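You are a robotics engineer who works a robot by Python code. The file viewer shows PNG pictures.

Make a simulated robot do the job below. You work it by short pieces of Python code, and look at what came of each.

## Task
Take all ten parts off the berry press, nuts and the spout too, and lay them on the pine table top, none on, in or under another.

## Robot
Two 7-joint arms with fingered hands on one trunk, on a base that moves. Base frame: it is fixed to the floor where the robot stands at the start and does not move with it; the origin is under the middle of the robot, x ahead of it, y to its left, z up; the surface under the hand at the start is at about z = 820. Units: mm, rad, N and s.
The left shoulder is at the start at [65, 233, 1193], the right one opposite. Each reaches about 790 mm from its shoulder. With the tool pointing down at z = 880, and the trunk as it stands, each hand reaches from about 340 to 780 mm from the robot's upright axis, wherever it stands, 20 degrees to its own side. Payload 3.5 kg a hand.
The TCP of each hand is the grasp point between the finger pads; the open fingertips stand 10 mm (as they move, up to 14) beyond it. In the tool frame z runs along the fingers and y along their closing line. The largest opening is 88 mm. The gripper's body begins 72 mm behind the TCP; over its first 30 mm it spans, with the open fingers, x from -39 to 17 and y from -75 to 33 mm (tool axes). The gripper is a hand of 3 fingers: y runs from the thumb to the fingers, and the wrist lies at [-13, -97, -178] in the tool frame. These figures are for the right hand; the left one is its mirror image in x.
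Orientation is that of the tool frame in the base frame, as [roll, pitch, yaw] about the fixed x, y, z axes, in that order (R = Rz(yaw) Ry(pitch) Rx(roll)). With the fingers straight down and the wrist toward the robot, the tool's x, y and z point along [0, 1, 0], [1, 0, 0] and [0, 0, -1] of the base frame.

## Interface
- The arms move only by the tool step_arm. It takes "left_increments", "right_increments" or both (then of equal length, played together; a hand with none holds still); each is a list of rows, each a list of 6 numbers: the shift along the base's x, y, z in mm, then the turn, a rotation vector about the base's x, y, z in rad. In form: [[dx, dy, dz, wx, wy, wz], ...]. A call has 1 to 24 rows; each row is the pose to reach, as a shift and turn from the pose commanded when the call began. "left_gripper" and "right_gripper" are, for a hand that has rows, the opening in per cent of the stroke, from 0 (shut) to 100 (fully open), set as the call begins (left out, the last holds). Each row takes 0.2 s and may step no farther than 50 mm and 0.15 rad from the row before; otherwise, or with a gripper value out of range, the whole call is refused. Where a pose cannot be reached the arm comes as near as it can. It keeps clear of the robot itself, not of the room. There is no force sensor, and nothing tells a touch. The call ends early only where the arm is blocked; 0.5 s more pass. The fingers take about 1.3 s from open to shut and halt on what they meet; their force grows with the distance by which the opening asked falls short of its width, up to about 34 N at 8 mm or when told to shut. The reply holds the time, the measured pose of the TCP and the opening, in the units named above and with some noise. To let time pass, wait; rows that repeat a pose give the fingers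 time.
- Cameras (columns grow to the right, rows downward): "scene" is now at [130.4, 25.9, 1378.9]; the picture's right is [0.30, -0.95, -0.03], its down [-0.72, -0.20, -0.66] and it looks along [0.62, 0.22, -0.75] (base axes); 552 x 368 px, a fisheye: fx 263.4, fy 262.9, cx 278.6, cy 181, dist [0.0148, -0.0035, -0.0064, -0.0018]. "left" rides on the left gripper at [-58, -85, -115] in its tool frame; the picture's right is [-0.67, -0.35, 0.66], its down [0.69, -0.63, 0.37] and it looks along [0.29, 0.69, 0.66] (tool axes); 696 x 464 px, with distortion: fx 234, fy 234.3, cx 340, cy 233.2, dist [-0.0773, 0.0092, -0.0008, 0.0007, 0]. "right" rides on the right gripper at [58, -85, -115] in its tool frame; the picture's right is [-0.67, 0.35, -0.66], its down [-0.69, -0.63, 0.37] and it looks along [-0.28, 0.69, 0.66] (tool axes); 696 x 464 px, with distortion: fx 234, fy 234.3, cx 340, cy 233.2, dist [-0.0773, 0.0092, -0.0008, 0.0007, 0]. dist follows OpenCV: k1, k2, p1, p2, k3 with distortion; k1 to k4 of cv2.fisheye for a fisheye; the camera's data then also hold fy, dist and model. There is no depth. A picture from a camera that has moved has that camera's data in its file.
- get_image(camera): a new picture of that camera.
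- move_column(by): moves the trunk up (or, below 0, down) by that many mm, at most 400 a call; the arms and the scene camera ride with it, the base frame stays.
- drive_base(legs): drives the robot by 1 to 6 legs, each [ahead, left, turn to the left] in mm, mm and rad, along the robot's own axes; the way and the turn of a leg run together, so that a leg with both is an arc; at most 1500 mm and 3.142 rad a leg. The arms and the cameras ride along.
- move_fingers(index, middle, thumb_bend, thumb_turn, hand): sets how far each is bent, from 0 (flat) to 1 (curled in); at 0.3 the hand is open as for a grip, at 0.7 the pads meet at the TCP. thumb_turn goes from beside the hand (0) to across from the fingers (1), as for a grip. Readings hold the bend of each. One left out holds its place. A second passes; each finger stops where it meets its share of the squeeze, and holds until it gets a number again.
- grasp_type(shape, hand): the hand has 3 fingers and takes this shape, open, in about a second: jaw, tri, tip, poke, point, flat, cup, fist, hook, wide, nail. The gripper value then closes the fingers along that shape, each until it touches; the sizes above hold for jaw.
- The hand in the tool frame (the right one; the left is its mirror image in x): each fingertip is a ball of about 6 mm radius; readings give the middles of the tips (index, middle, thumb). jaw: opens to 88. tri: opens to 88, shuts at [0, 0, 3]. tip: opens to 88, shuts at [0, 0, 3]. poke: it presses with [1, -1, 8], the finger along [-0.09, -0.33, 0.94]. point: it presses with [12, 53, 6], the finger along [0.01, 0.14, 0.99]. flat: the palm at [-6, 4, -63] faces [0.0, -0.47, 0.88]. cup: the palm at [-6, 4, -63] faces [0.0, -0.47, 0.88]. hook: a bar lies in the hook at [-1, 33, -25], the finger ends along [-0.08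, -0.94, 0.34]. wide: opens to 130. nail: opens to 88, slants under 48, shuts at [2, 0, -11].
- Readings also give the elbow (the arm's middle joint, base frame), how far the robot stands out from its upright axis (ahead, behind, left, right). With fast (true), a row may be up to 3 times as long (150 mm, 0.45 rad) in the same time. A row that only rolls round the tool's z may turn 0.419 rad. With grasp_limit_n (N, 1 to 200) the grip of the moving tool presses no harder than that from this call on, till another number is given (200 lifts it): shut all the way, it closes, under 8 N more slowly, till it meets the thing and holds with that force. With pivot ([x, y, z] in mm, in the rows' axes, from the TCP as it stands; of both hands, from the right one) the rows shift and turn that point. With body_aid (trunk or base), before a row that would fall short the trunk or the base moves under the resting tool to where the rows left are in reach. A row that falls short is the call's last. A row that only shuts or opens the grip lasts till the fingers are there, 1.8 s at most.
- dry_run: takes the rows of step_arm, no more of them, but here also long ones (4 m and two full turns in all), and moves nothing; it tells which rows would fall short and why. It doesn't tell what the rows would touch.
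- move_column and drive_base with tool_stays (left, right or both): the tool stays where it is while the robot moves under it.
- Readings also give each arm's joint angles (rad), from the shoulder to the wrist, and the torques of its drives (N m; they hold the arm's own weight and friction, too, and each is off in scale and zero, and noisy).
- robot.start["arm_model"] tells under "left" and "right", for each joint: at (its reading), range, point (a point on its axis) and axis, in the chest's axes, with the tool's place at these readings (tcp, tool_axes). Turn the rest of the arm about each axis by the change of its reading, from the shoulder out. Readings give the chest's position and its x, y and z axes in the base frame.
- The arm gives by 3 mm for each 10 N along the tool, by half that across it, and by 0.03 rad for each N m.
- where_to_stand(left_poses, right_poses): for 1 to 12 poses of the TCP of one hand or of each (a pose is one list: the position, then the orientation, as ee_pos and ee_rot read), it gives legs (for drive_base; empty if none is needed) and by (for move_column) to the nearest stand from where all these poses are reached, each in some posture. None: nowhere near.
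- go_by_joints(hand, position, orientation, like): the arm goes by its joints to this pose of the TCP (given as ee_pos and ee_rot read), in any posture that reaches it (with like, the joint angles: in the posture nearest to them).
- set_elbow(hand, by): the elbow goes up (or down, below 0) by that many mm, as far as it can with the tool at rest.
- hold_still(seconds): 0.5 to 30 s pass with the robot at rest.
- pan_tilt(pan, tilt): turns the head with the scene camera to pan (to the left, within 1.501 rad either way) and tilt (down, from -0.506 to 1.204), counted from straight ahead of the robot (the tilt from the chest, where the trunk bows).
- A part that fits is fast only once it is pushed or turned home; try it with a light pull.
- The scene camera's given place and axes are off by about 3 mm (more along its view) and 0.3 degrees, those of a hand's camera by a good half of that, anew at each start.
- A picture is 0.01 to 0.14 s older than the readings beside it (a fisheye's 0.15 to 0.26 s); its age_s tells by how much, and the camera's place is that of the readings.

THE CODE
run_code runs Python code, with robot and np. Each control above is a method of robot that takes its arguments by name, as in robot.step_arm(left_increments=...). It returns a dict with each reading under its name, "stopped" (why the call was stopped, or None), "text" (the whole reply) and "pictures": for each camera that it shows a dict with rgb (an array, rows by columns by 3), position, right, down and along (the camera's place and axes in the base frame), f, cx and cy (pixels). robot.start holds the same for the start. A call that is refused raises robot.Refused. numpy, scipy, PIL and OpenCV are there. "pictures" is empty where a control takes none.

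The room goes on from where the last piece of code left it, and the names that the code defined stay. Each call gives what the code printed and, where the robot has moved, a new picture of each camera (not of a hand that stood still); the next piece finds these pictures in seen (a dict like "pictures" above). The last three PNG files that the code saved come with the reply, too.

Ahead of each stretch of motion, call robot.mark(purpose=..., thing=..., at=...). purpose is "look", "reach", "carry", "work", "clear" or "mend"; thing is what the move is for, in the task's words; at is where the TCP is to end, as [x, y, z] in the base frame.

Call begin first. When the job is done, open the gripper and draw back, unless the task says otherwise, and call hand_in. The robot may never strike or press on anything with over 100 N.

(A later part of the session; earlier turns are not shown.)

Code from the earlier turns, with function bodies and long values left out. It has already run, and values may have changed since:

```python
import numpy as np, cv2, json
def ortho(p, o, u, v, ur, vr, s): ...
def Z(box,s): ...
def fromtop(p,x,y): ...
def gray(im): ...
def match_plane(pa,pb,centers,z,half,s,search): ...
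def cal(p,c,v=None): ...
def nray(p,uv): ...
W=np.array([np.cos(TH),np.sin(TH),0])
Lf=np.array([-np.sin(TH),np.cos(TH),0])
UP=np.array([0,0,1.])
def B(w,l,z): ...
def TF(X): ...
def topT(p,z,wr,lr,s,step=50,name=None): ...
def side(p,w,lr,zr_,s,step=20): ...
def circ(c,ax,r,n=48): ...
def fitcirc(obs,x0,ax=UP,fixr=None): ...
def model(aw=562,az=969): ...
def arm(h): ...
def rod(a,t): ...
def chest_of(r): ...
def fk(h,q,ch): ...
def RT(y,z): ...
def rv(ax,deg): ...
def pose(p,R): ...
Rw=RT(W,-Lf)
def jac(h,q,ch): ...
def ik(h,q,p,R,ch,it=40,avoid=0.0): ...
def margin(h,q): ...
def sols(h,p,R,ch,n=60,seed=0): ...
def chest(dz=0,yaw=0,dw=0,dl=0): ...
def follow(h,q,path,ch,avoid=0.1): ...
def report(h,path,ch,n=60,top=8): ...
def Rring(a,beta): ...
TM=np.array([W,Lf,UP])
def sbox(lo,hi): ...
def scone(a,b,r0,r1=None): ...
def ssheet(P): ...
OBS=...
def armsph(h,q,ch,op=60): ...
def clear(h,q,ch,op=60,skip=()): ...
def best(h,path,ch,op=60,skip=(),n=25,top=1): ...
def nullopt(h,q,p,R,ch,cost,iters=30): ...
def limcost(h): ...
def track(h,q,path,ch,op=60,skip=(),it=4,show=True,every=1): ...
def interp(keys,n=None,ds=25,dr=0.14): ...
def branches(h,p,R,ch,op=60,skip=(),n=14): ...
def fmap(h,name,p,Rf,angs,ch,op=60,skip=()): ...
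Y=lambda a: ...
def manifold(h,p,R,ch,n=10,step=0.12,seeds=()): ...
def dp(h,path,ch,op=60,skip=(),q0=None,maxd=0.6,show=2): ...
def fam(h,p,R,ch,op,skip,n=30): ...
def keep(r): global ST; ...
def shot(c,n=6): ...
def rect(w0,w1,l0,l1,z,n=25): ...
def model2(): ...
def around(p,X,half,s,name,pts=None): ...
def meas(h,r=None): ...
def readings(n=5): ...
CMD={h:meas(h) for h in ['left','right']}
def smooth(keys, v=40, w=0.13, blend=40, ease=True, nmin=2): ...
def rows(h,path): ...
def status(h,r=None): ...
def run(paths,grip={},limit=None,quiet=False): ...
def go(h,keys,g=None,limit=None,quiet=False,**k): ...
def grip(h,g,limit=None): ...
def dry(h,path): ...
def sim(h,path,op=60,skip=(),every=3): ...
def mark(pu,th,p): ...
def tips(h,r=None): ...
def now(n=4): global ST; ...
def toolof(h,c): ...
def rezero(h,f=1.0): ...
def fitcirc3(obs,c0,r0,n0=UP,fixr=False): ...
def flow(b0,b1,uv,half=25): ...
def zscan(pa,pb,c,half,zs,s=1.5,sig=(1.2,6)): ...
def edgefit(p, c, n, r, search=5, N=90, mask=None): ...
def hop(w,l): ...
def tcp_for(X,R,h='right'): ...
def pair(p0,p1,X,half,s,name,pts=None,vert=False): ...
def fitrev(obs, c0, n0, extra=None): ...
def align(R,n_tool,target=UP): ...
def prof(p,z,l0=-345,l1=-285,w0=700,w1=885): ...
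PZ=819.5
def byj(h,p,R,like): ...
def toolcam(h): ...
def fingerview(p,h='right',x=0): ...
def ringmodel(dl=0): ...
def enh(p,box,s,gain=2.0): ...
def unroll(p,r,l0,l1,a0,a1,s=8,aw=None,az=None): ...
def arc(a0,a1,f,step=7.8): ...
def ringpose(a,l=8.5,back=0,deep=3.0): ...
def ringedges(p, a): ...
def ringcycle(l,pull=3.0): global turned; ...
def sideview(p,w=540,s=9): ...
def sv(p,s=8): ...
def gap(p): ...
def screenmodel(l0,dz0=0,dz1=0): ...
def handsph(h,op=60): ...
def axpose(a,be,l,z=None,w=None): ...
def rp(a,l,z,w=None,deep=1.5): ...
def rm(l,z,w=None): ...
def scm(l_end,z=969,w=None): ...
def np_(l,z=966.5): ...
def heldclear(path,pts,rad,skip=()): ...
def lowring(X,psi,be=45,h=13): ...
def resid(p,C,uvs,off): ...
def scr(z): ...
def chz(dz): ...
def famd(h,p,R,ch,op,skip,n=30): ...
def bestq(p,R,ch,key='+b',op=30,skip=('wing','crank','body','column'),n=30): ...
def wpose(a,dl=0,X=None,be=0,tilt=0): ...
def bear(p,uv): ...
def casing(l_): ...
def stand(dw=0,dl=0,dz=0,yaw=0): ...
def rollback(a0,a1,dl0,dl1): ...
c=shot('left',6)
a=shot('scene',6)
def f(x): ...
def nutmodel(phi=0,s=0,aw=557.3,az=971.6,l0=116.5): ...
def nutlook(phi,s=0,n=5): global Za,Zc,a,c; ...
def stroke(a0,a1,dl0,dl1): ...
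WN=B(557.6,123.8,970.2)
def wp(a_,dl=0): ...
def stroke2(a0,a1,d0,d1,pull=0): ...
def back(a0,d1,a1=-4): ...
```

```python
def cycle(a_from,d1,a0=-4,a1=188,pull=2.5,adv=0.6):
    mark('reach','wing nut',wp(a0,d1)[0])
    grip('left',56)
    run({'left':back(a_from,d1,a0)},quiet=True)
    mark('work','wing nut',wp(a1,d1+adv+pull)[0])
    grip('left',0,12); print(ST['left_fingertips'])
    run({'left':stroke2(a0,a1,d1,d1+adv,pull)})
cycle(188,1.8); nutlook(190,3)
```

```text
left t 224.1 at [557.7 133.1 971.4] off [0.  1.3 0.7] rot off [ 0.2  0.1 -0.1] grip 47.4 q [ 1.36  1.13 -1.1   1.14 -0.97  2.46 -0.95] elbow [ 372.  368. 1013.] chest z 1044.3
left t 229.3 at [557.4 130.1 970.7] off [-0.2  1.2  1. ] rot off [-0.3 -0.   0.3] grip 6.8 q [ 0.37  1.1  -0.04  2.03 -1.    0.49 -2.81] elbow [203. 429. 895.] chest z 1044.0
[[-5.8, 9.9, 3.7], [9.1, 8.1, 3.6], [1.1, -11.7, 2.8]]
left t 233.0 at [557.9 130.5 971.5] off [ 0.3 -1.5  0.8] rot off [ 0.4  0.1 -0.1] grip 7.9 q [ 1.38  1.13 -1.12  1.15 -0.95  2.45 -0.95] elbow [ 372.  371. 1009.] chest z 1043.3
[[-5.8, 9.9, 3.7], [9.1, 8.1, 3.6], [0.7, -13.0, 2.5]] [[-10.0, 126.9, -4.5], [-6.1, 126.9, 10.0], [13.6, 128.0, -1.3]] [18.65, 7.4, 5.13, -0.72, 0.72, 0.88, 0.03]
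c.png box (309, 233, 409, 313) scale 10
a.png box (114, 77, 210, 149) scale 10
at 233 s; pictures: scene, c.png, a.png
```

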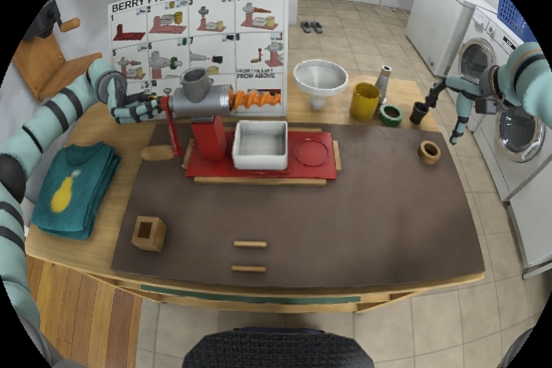

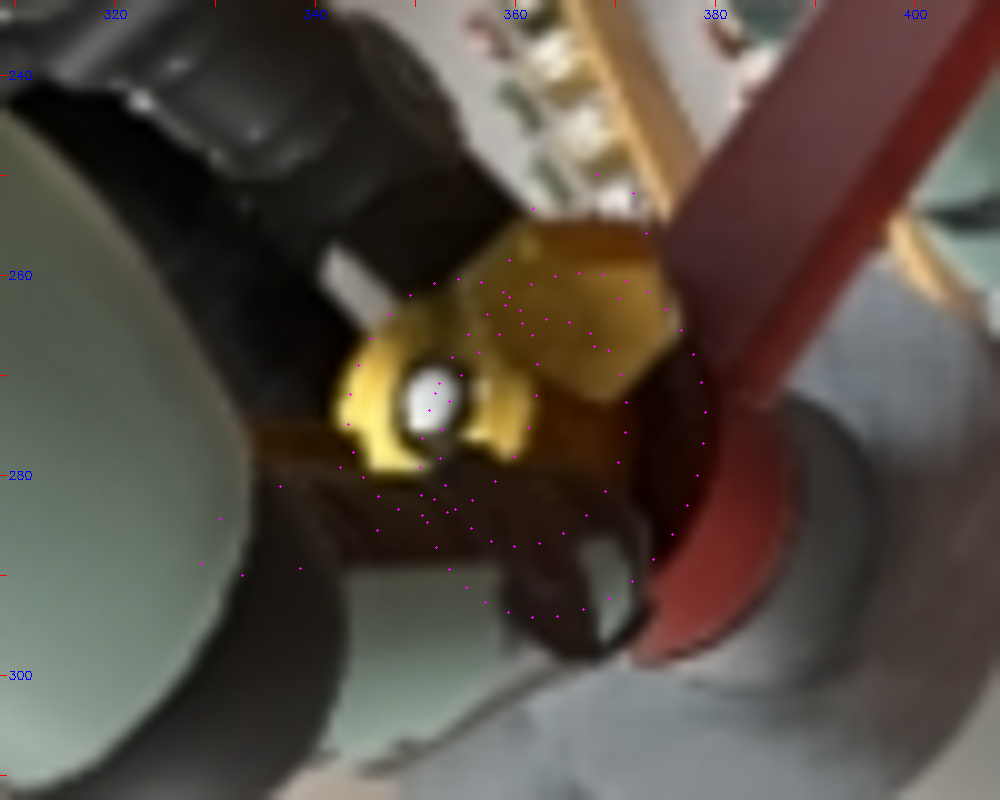

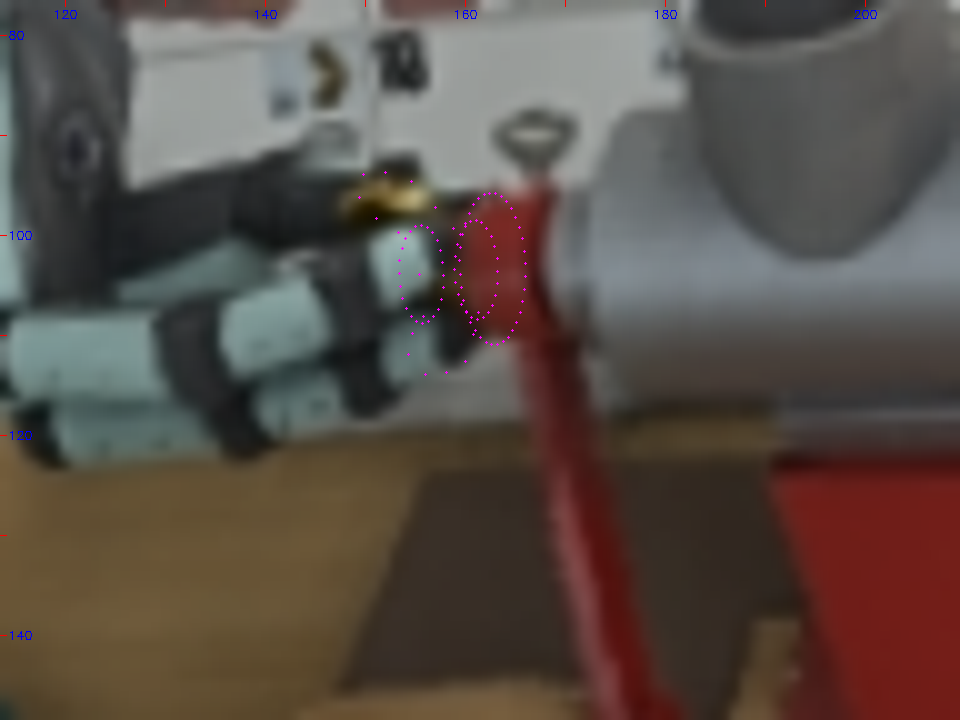

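```python
cycle(188,2.2); nutlook(160,3.3)
```

```text
left t 234.5 at [557.8 131.6 970.9] off [ 0.1 -0.4  0.2] rot off [ 0.4 -0.2  0. ] grip 48.5 q [ 1.38  1.14 -1.12  1.15 -0.96  2.45 -0.95] elbow [ 372.  371. 1009.] chest z 1042.8
left t 239.3 at [556.7 129.6 970.6] off [-1.   0.3  0.9] rot off [-0.4 -0.   0.1] grip 8.5 q [ 0.37  1.1  -0.03  2.04 -1.    0.49 -2.8 ] elbow [205. 432. 892.] chest z 1040.2
[[-4.8, 8.8, 4.3], [9.9, 8.1, 3.5], [-0.5, -12.4, 2.0]]
left t 243.0 at [558.  131.8 971.9] off [ 0.3 -0.6  1.2] rot off [ 0.4  0.2 -0. ] grip 6.5 q [ 1.36  1.12 -1.09  1.14 -0.97  2.46 -0.94] elbow [ 372.  367. 1013.] chest z 1044.5
[[-4.8, 8.8, 4.3], [9.4, 8.4, 3.0], [-0.8, -11.7, 1.3]] [[-8.7, 127.5, -3.2], [-6.3, 128.7, 10.8], [12.1, 130.5, -2.2]] [18.6, 8.07, 5.2, -0.58, 0.7, 1.0, -0.12]
c.png box (310, 233, 410, 313) scale 10
a.png box (115, 78, 211, 150) scale 10
at 243 s; pictures: scene, c.png, a.png
```

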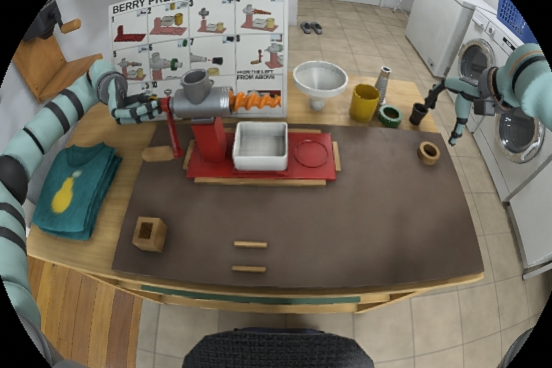

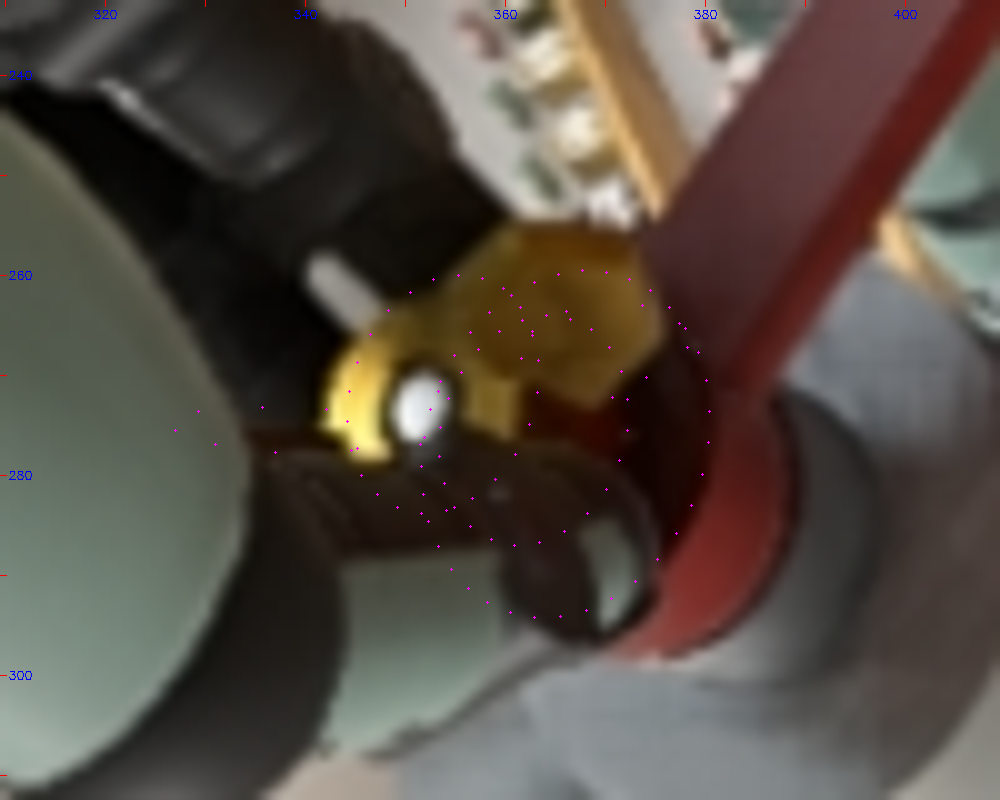

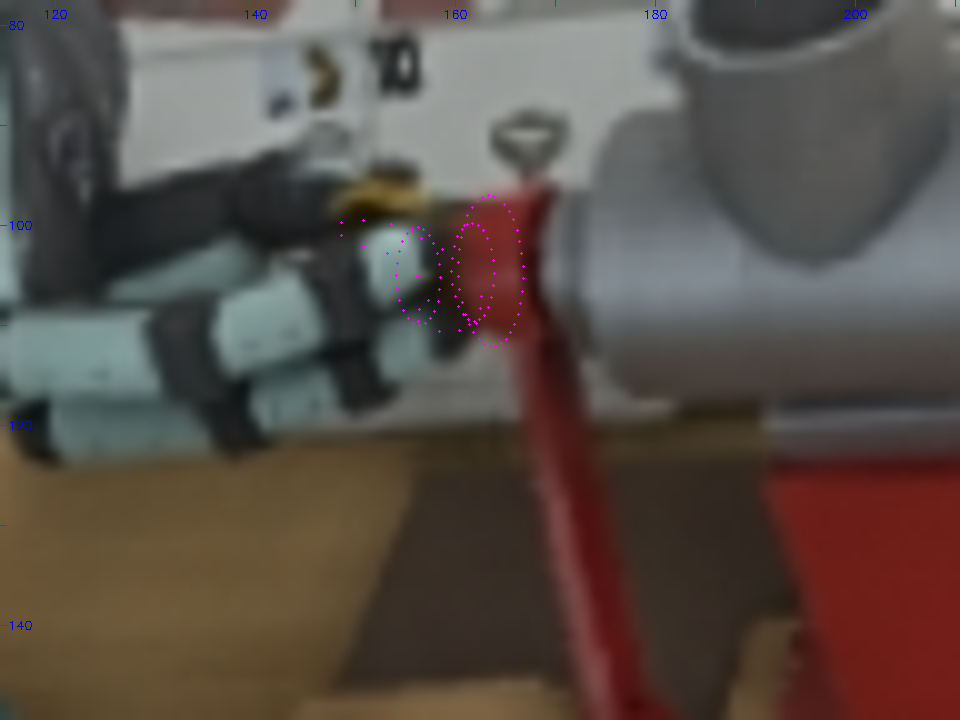

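```python
cycle(188,2.8); nutlook(178,3.8)
```

```text
left t 244.5 at [558.1 133.  971.8] off [0.4 0.6 1.1] rot off [ 0.4 -0.1  0. ] grip 48.1 q [ 1.36  1.13 -1.09  1.14 -0.98  2.46 -0.95] elbow [ 372.  367. 1013.] chest z 1045.1
left t 249.5 at [557.2 129.4 970.6] off [-0.4 -0.5  0.9] rot off [-0.2 -0.1  0.1] grip 10.5 q [ 0.37  1.1  -0.03  2.03 -1.    0.49 -2.81] elbow [204. 431. 895.] chest z 1043.4
[[-5.3, 8.6, 4.4], [10.7, 10.0, 3.4], [0.7, -12.3, 1.7]]
left t 253.1 at [557.5 131.2 971.6] off [-0.2 -1.8  0.9] rot off [ 0.4  0.2 -0.5] grip 9.2 q [ 1.36  1.12 -1.08  1.14 -0.98  2.47 -0.94] elbow [ 373.  370. 1007.] chest z 1042.6
[[-5.3, 8.6, 4.4], [9.8, 8.9, 3.4], [0.6, -12.9, 1.8]] [[-9.1, 126.9, -4.1], [-7.3, 127.8, 10.9], [13.0, 129.3, -1.3]] [19.58, 8.17, 5.61, -1.02, 1.02, 1.31, -0.1]
c.png box (308, 232, 408, 312) scale 10
a.png box (114, 77, 210, 149) scale 10
at 253 s; pictures: scene, c.png, a.png
```

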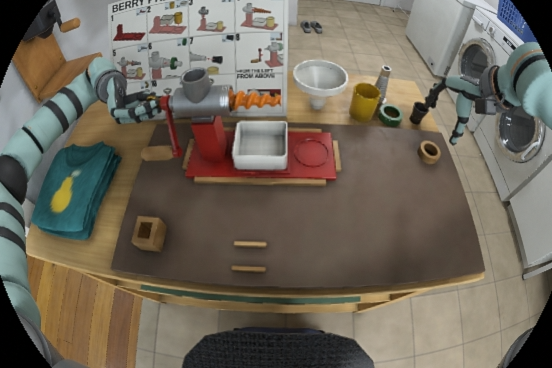

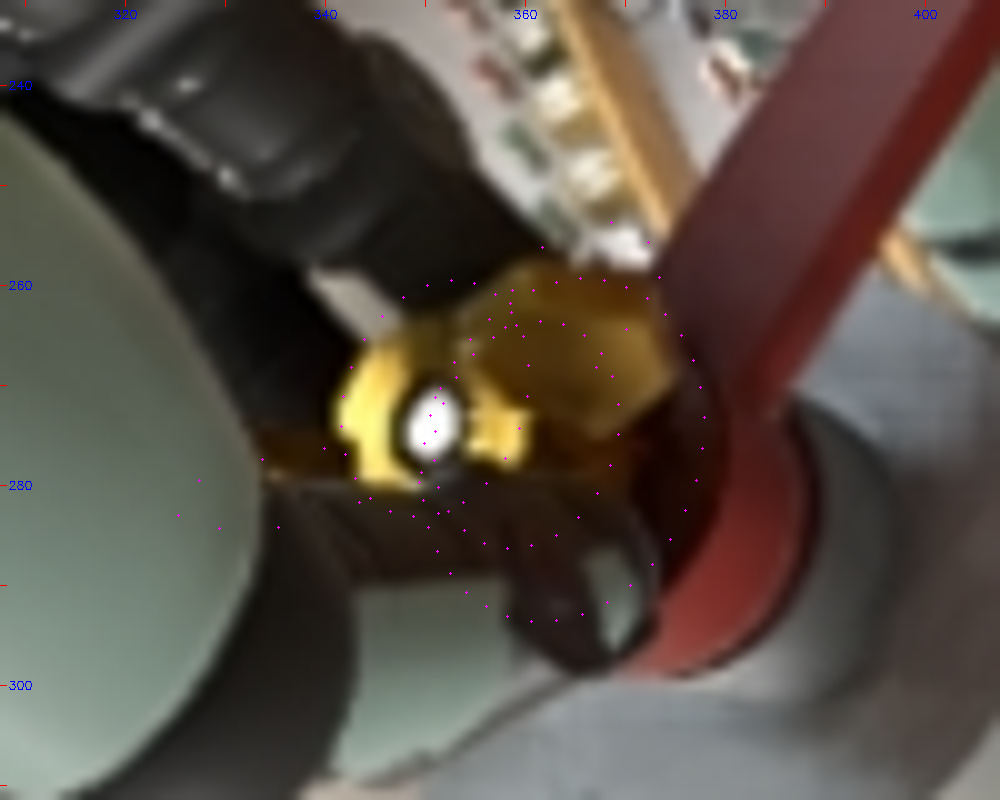

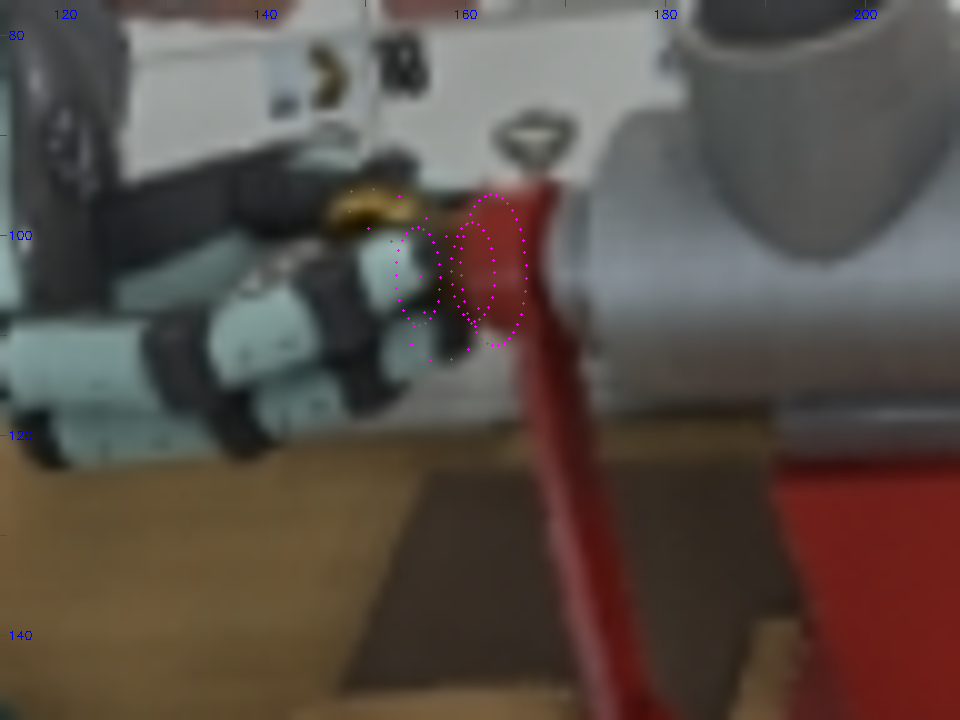

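```python
mark('reach','wing nut',wp(-4,3.4)[0])
grip('left',56); nutlook(150,3.8,12)
cc=c; Zc=around(c,WN,(30,26),18,'c2.png'); Za=around(a,WN,(20,14),24,'a.png')
```

```text
left t 254.8 at [558.2 133.6 971.5] off [0.5 0.6 0.8] rot off [ 0.1 -0.1 -0.3] grip 48.5 q [ 1.36  1.13 -1.08  1.14 -0.99  2.48 -0.95] elbow [ 372.  369. 1012.] chest z 1043.2
[[-6.1, 29.4, 2.7], [8.8, 30.5, 2.9], [0.2, -31.5, 1.6]] [[-29.1, 131.0, -2.1], [-28.2, 130.8, 12.8], [32.1, 131.8, -4.2]] [18.41, 6.6, 4.54, -0.1, 0.39, 0.44, 0.0]
c.png box (312, 232, 412, 312) scale 10
a.png box (115, 77, 211, 149) scale 10
c2.png box (331, 249, 391, 301) scale 18
a.png box (139, 90, 179, 118) scale 24
at 255 s; pictures: scene, left, c.png, c2.png, a.png
```

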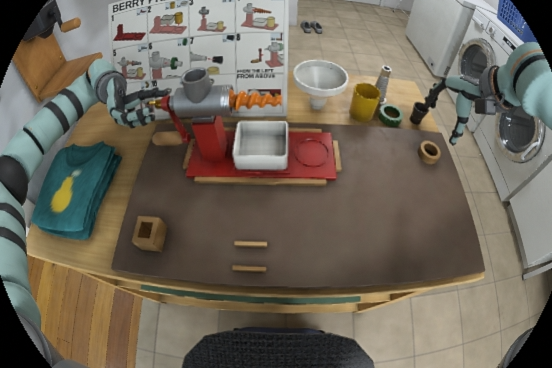

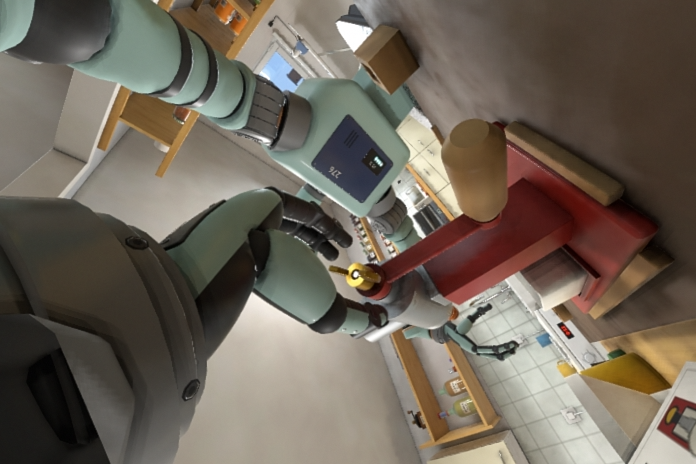

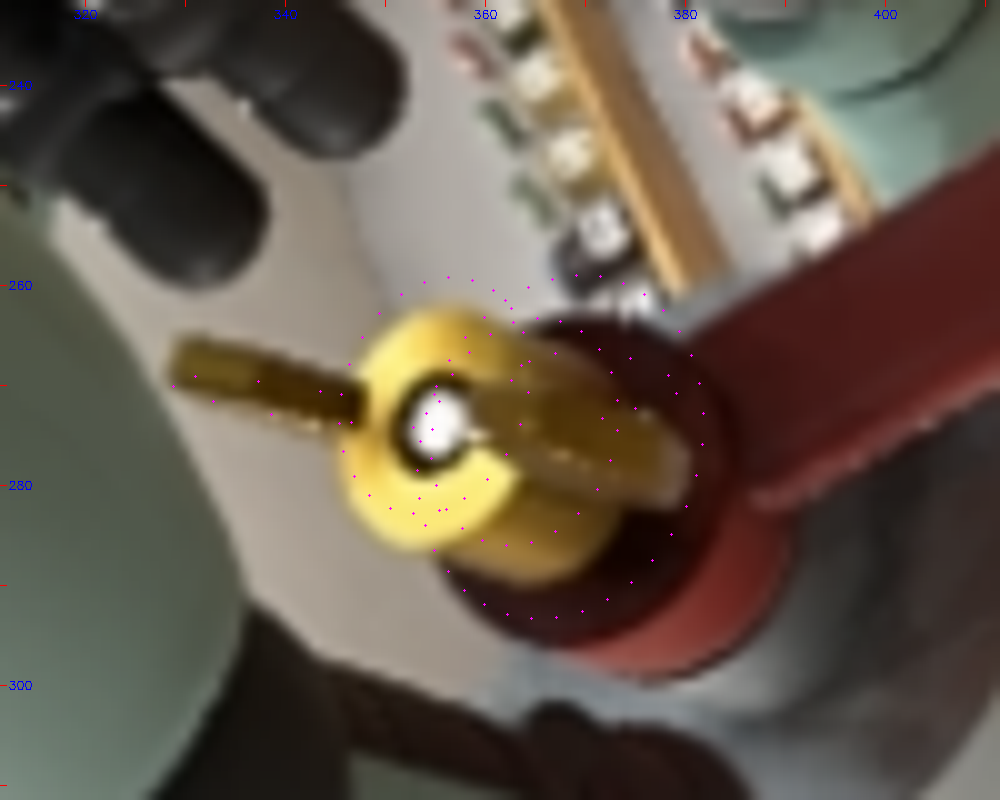

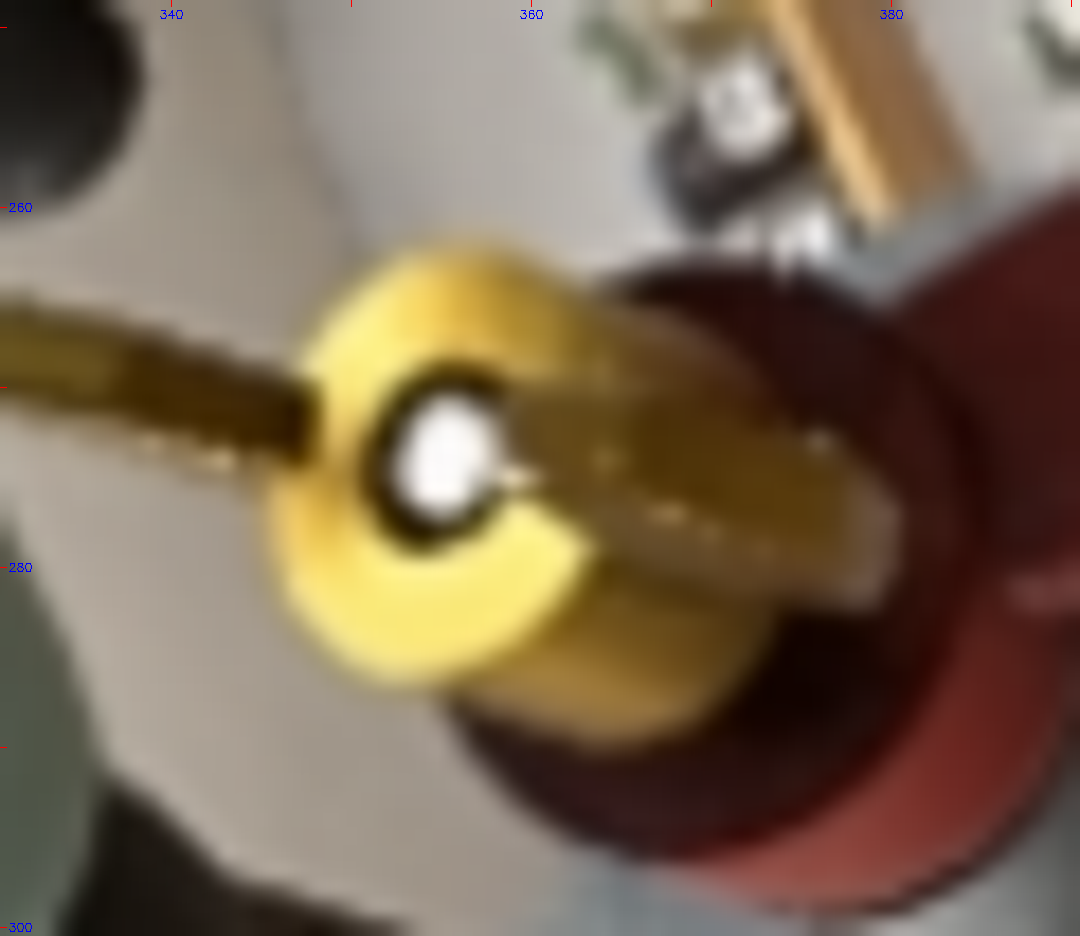

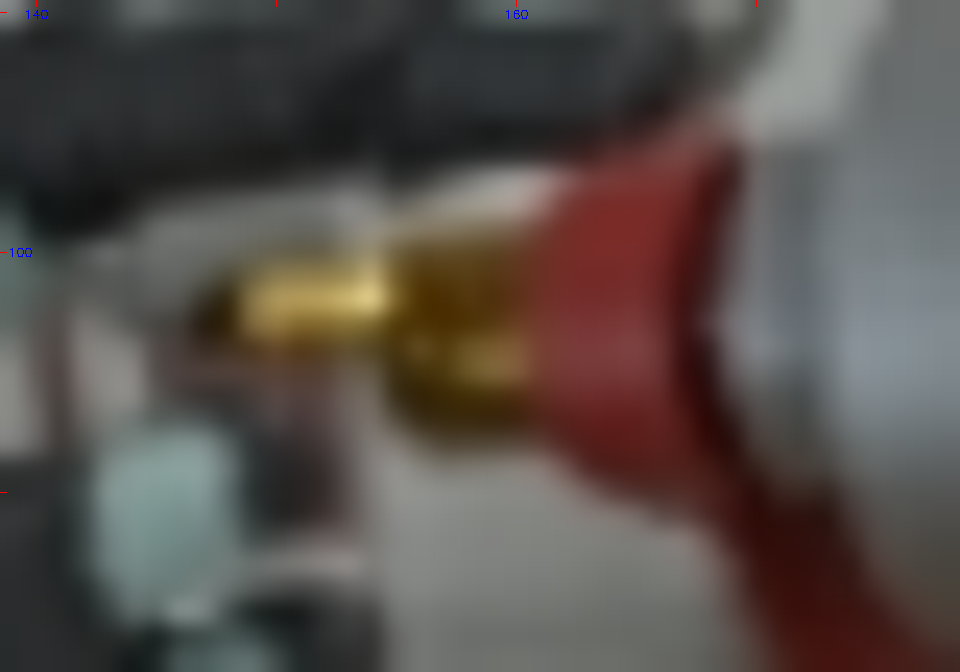

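```python
def cycle2(d1,a0=-4,a1=188,pull=2.5,adv=0.5):
    run({'left':back(a1,d1,a0)},quiet=True)
    mark('work','wing nut',wp(a1,d1+adv+pull)[0])
    grip('left',0,12); print(ST['left_fingertips'])
    run({'left':stroke2(a0,a1,d1,d1+adv,pull)})
cycle2(3.2); nutlook(178,4.2)
```

```text
left t 260.2 at [556.5 131.  970.7] off [-1.1  0.7  1. ] rot off [-0.2  0.1 -0.1] grip 12.3 q [ 0.36  1.09 -0.02  2.03 -1.01  0.51 -2.8 ] elbow [204. 430. 891.] chest z 1043.8
[[-4.8, 9.8, 3.6], [8.4, 13.8, 2.3], [-0.9, -11.8, 1.9]]
left t 263.9 at [558.3 131.8 972.5] off [ 0.6 -1.5  1.8] rot off [ 0.3  0.2 -0.2] grip 11.3 q [ 1.38  1.13 -1.12  1.14 -0.96  2.47 -0.96] elbow [ 373.  372. 1012.] chest z 1042.0
[[-5.6, 9.0, 3.1], [8.8, 13.0, 2.1], [-0.1, -11.1, 2.0]] [[-8.7, 128.7, -3.4], [-10.6, 129.7, 11.5], [11.9, 129.8, -0.8]] [20.4, 7.97, 5.78, -0.94, 0.99, 1.44, -0.15]
c.png box (309, 231, 409, 311) scale 10
a.png box (114, 77, 210, 149) scale 10
at 264 s; pictures: scene, left, c.png, a.png
```

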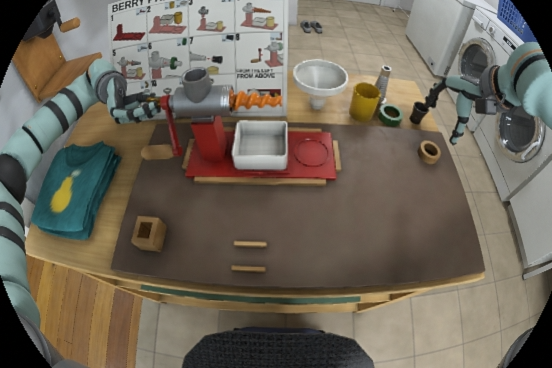

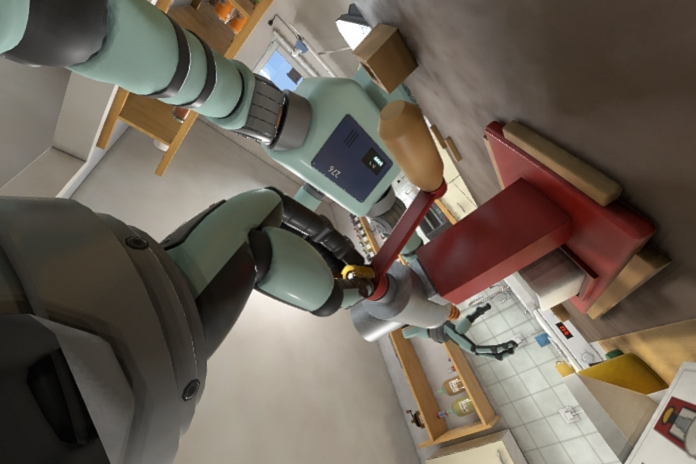

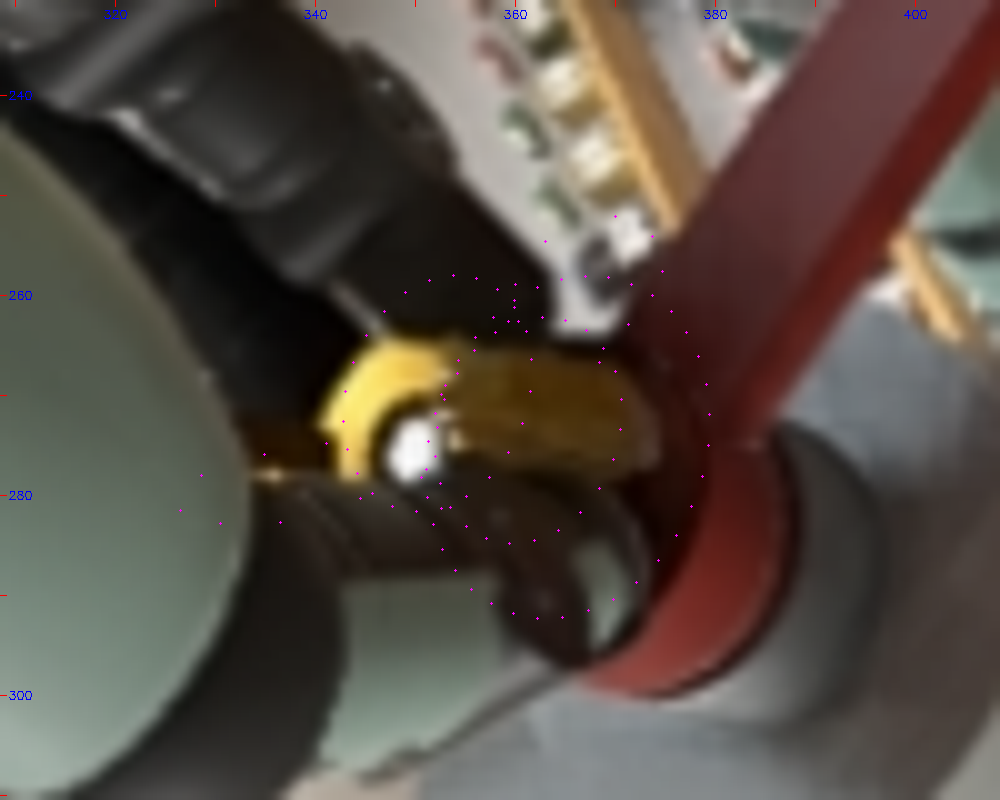

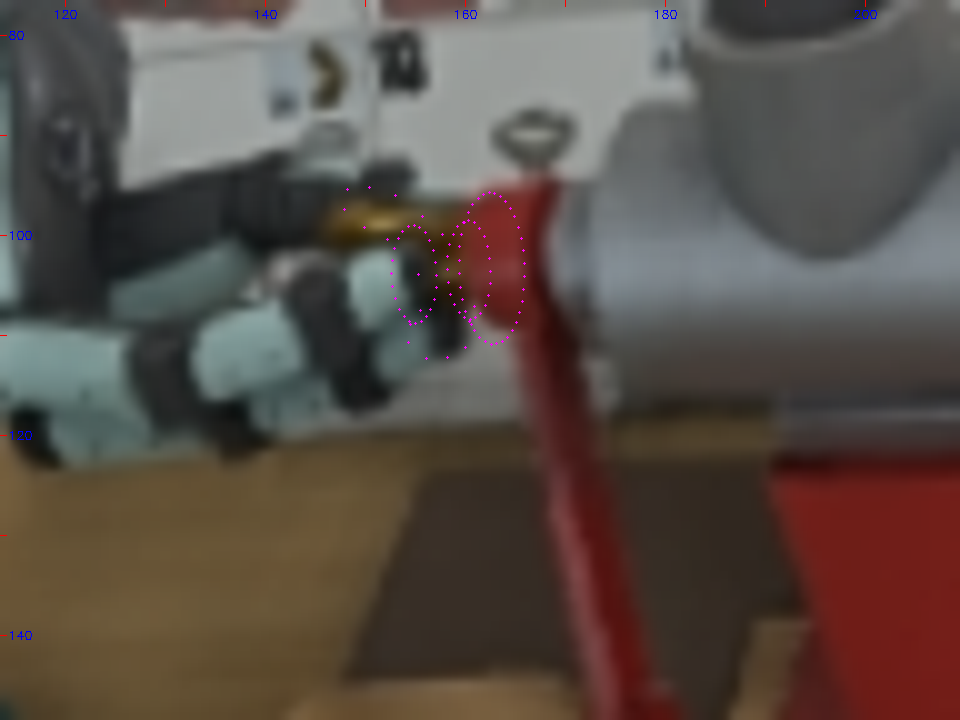

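```python
def force(h,tau,tau0,q=None):
    q=np.array(ST[h+'_joint angles']) if q is None else q
    p,R,Ps,As=fk(h,q,chest_of(ST)); J=np.array([np.cross(As[i],(p-Ps[i])/1000) for i in range(7)])
    wt=np.array([.3,.3,.3,.6,2,2,2]); d=np.array(tau)-np.array(tau0)
    F=np.linalg.lstsq(J*wt[:,None],d*wt,rcond=None)[0]; return (TM@F).round(1),(d-J@F).round(2)
t0=[18.41,6.6,4.54,-0.1,0.39,0.44,0.0]
for t in ([17.97,7.32,4.9,-0.96,0.61,0.89,-0.03],[18.2,7.72,5.11,-0.71,0.7,1.04,-0.06],[18.65,7.4,5.13,-0.72,0.72,0.88,0.03],[18.6,8.07,5.2,-0.58,0.7,1.0,-0.12],[19.58,8.17,5.61,-1.02,1.02,1.31,-0.1],ST['left_joint torques']): print(force('left',t,t0))
Zc=around(c,WN,(30,26),18,'c2.png')
```

```text
(array([-0.3,  4. ,  1.4]), array([-0.48, -0.89, -0.04, -0.25, -0.  ,  0.05, -0.03]))
(array([-1.2,  4.3,  2. ]), array([-0.4 , -0.61,  0.03, -0.16, -0.01,  0.04, -0.05]))
(array([-0.2,  3.1,  1.9]), array([-0.11, -0.53,  0.03, -0.16,  0.  ,  0.02,  0.06]))
(array([-0.9,  3.9,  2.1]), array([-0.08, -0.16,  0.09, -0.04, -0.03,  0.02, -0.11]))
(array([-0.6,  5.1,  3.8]), array([ 0.32, -0.7 , -0.07, -0.25, -0.04,  0.05, -0.04]))
(array([-1.4,  5.1,  4.1]), array([ 1.08, -0.88,  0.05, -0.36, -0.11,  0.09, -0.1 ]))
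c2.png box (329, 248, 389, 300) scale 18
at 264 s; pictures: c2.png
```

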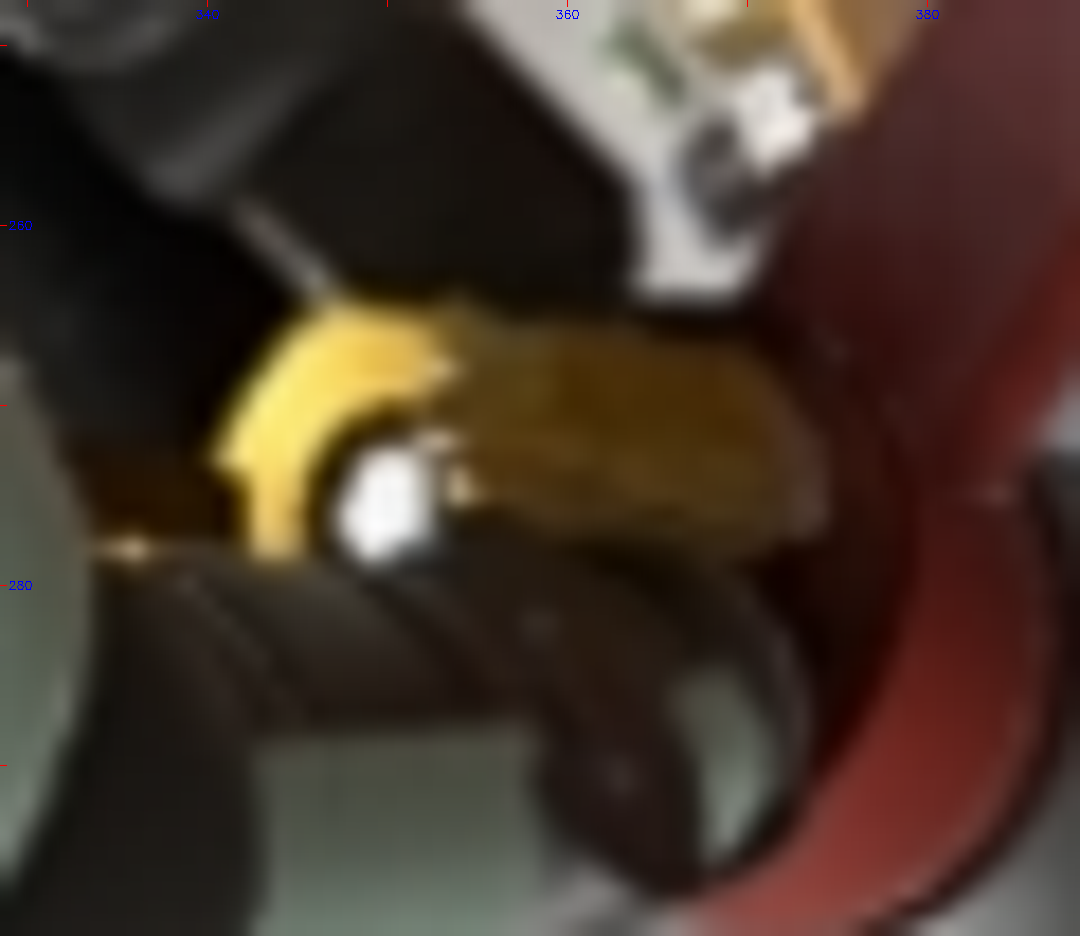

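```python
WN=B(557.6,123.8,969.6)
def stroke3(a0,a1,d0,d1):
    n=int(np.ceil((a1-a0-24)/15)); an=[a0+4]+list(np.linspace(a0+12,a1-12,n+1))+[a1-4,a1]
    return [wp(x,d0+(d1-d0)*np.clip((x-a0-40)/(a1-a0-70),0,1)) for x in an]
def cycle3(d1,a0=-4,a1=188,pull=3.2):
    mark('reach','wing nut',wp(a0,d1)[0])
    grip('left',56)
    run({'left':back(a1,d1,a0)},quiet=True)
    mark('work','wing nut',wp(a1,d1+pull)[0])
    grip('left',0,12); print(ST['left_fingertips'])
    run({'left':stroke3(a0,a1,d1,d1+pull)}); print('force',force('left',ST['left_joint torques'],t0)[0])
cycle3(3.6); nutlook(150,4.6)
```

```text
left t 265.4 at [557.4 134.3 970.7] off [-0.2  1.   0. ] rot off [ 0.1 -0.1 -0.2] grip 49.0 q [ 1.37  1.13 -1.11  1.14 -0.97  2.47 -0.96] elbow [ 373.  369. 1011.] chest z 1042.8
left t 270.6 at [556.8 132.1 970. ] off [-0.8  1.4  0.9] rot off [-0.3 -0.1  0.2] grip 15.7 q [ 0.36  1.08 -0.02  2.03 -1.03  0.51 -2.8 ] elbow [204. 427. 887.] chest z 1043.3
[[-5.0, 9.8, 4.0], [8.9, 17.6, 1.3], [-0.8, -12.6, 2.3]]
left t 274.3 at [558.  134.8 971.5] off [0.3 0.9 1.4] rot off [0.3 0.1 0.1] grip 14.8 q [ 1.38  1.13 -1.13  1.14 -0.96  2.47 -0.96] elbow [ 373.  371. 1015.] chest z 1044.4
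force [0.4 0.3 1. ]
[[-6.0, 7.7, 3.4], [9.8, 16.0, 2.1], [-1.2, -12.3, 1.8]] [[-7.8, 131.4, -5.0], [-13.8, 132.6, 11.9], [12.7, 133.0, -3.0]] [19.67, 6.21, 4.8, -0.47, 0.51, 0.63, -0.13]
c.png box (313, 234, 413, 314) scale 10
a.png box (115, 77, 211, 149) scale 10
at 274 s; pictures: scene, left, c.png, a.png
```

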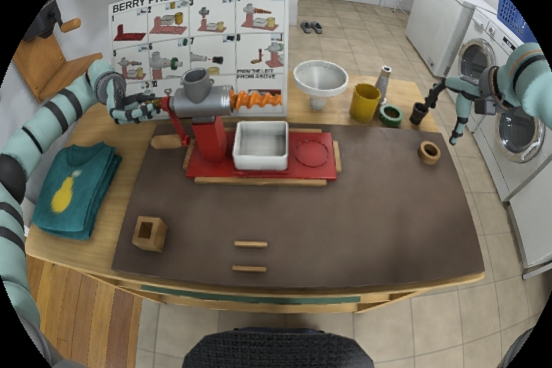

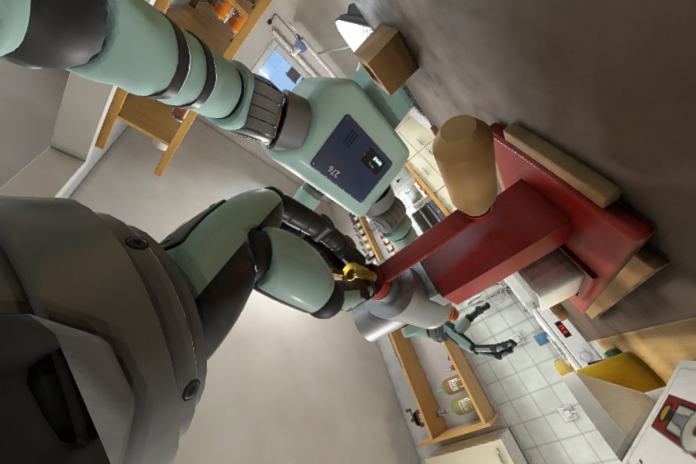

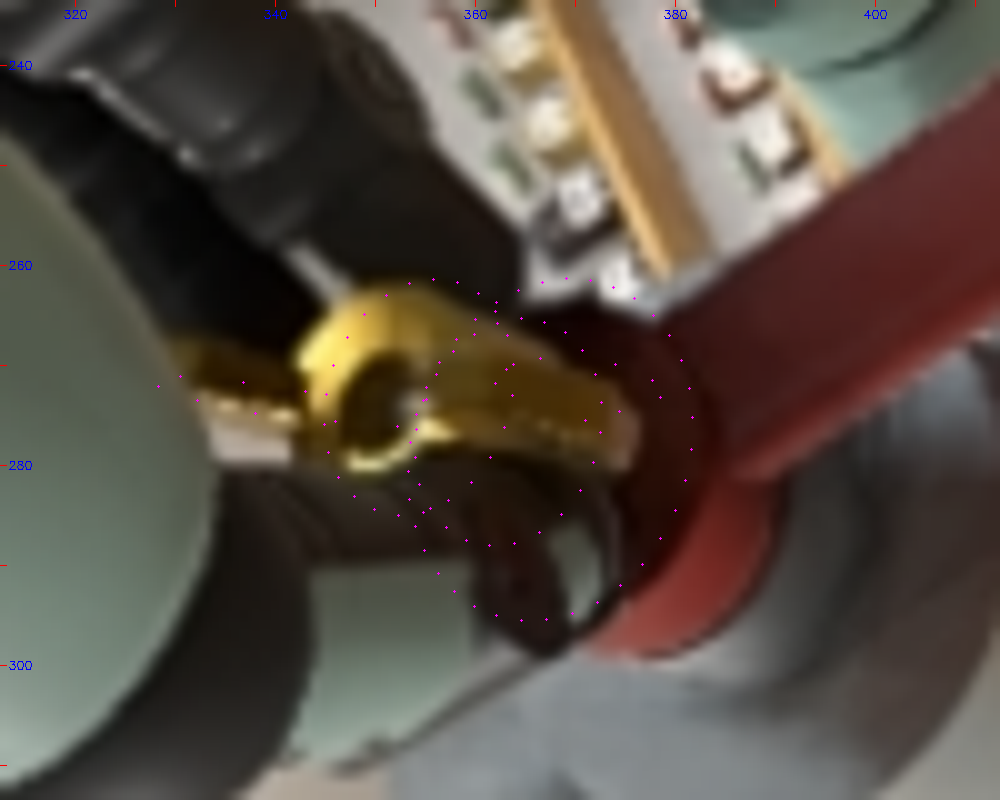

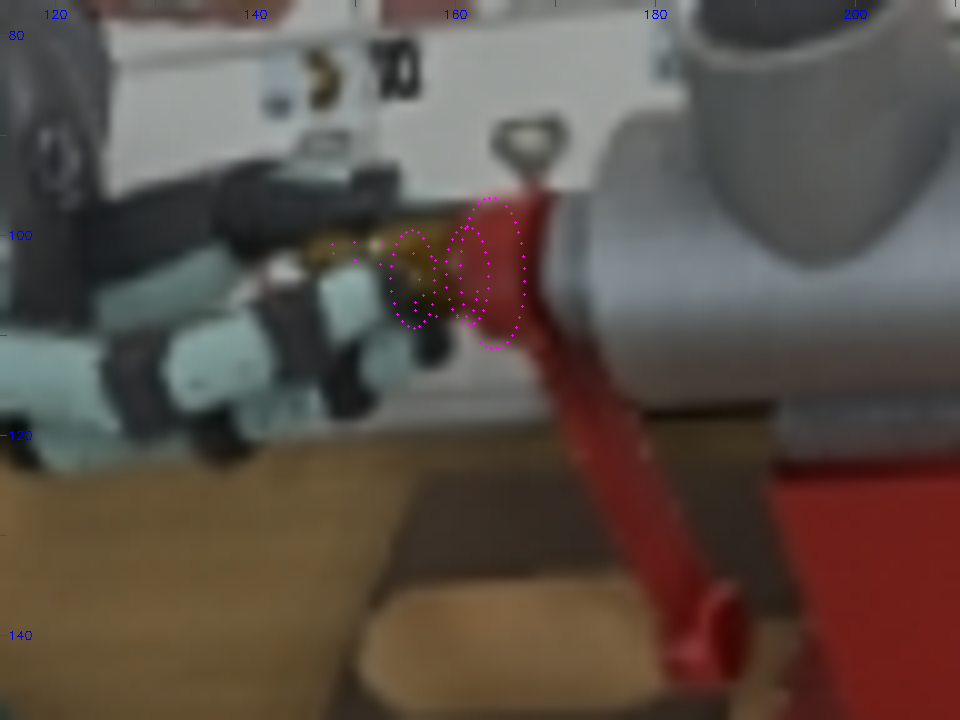

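```python
ch=chest_of(ST); qn=np.array(ST['left_joint angles']); print(TF(fk('left',qn,ch)[2][1]))
OBS['wing']=scone((557.3,116,971.5),(557.3,131,971.5),4)
for psi in (-15,0,15,30):
    Rq=Y(psi); pq=B(522,248,PZ+11)
    keys=[CMD['left'],wp(165,6.8),wp(140,12),wp(110,24),(B(550,190,985),rv(UP,0)@rv(W,25)@rv(Lf,70)@Rw),(B(535,235,950),rv(W,65)@rv(Lf,(35+psi)/2+5)@Rw),(pq+UP*55,Rq),(pq+UP*6,Rq)]
    path=smooth(keys,v=30,w=0.14,blend=16)
    Q,E=follow('left',qn,path,ch)
    print(psi,len(path),'err',E.max().round(4),'m',min(margin('left',x).min() for x in Q).round(2),Q[-1].round(2),TF(fk('left',Q[-1],ch)[2][3]).round(),min(clear('left',x,ch,20,('table','wing','crank'))[0] for x in Q[4:]),clear('left',Q[-1],ch,34,('table',))[:3])
```

```text
[ 153.5  162.7 1044.6]
-15 32 err 0.0001 m 0.27 [ 1.04  1.81 -0.97  2.24 -2.2   0.83 -2.58] [ 216.  452. 1106.] (16, 'mat', 0) [(14, 'mat', 0), (18, 'shirt', 12), (38, 'crank', 4)]
0 31 err 0.0001 m 0.21 [ 1.08  1.76 -0.99  2.3  -2.46  1.08 -2.27] [ 227.  451. 1098.] (20, 'mat', 0) [(20, 'mat', 0), (21, 'shirt', 7), (50, 'crank', 4)]
15 30 err 0.0 m 0.17 [ 1.17  1.69 -1.04  2.33 -2.64  1.38 -2.07] [ 246.  448. 1088.] (11, 'shirt', 7) [(10, 'shirt', 7), (18, 'mat', 10), (57, 'crank', 23)]
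30 29 err 0.0 m 0.1 [ 1.28  1.61 -1.13  2.33 -2.76  1.67 -1.93] [ 271.  439. 1080.] (3, 'shirt', 7) [(1, 'shirt', 7), (13, 'mat', 10), (52, 'crank', 20)]
at 274 s; pictures: none, as the robot has not moved
```

```python
Rq=Y(0); pq=B(522,249,PZ+11)
mark('carry','wing nut',pq)
path=[wp(184,7),wp(172,7.2),wp(158,7.5),wp(150,9),wp(142,12),wp(134,16),wp(126,22),wp(120,27)]
run({'left':path}); nutlook(75,30)
```

```text
left t 276.4 at [556.4 152.6 970. ] off [-0.8 -1.5  0.1] rot off [ 0.4 -0.3 -0. ] grip 14.7 q [ 1.28  1.39 -0.86  1.5  -1.16  1.89 -1.48] elbow [ 316.  420. 1045.] chest z 1044.4
[[-6.0, 7.7, 3.4], [8.8, 15.9, 1.8], [-1.2, -12.3, 1.8]] [[0.5, 149.2, -11.3], [-16.5, 150.8, -11.1], [6.2, 150.7, 8.5]] [15.04, 7.18, 5.3, -0.47, 0.4, 0.26, -0.01]
c.png box (327, 239, 427, 319) scale 10
a.png box (116, 77, 212, 149) scale 10
at 276 s; pictures: scene, left, c.png, a.png
```

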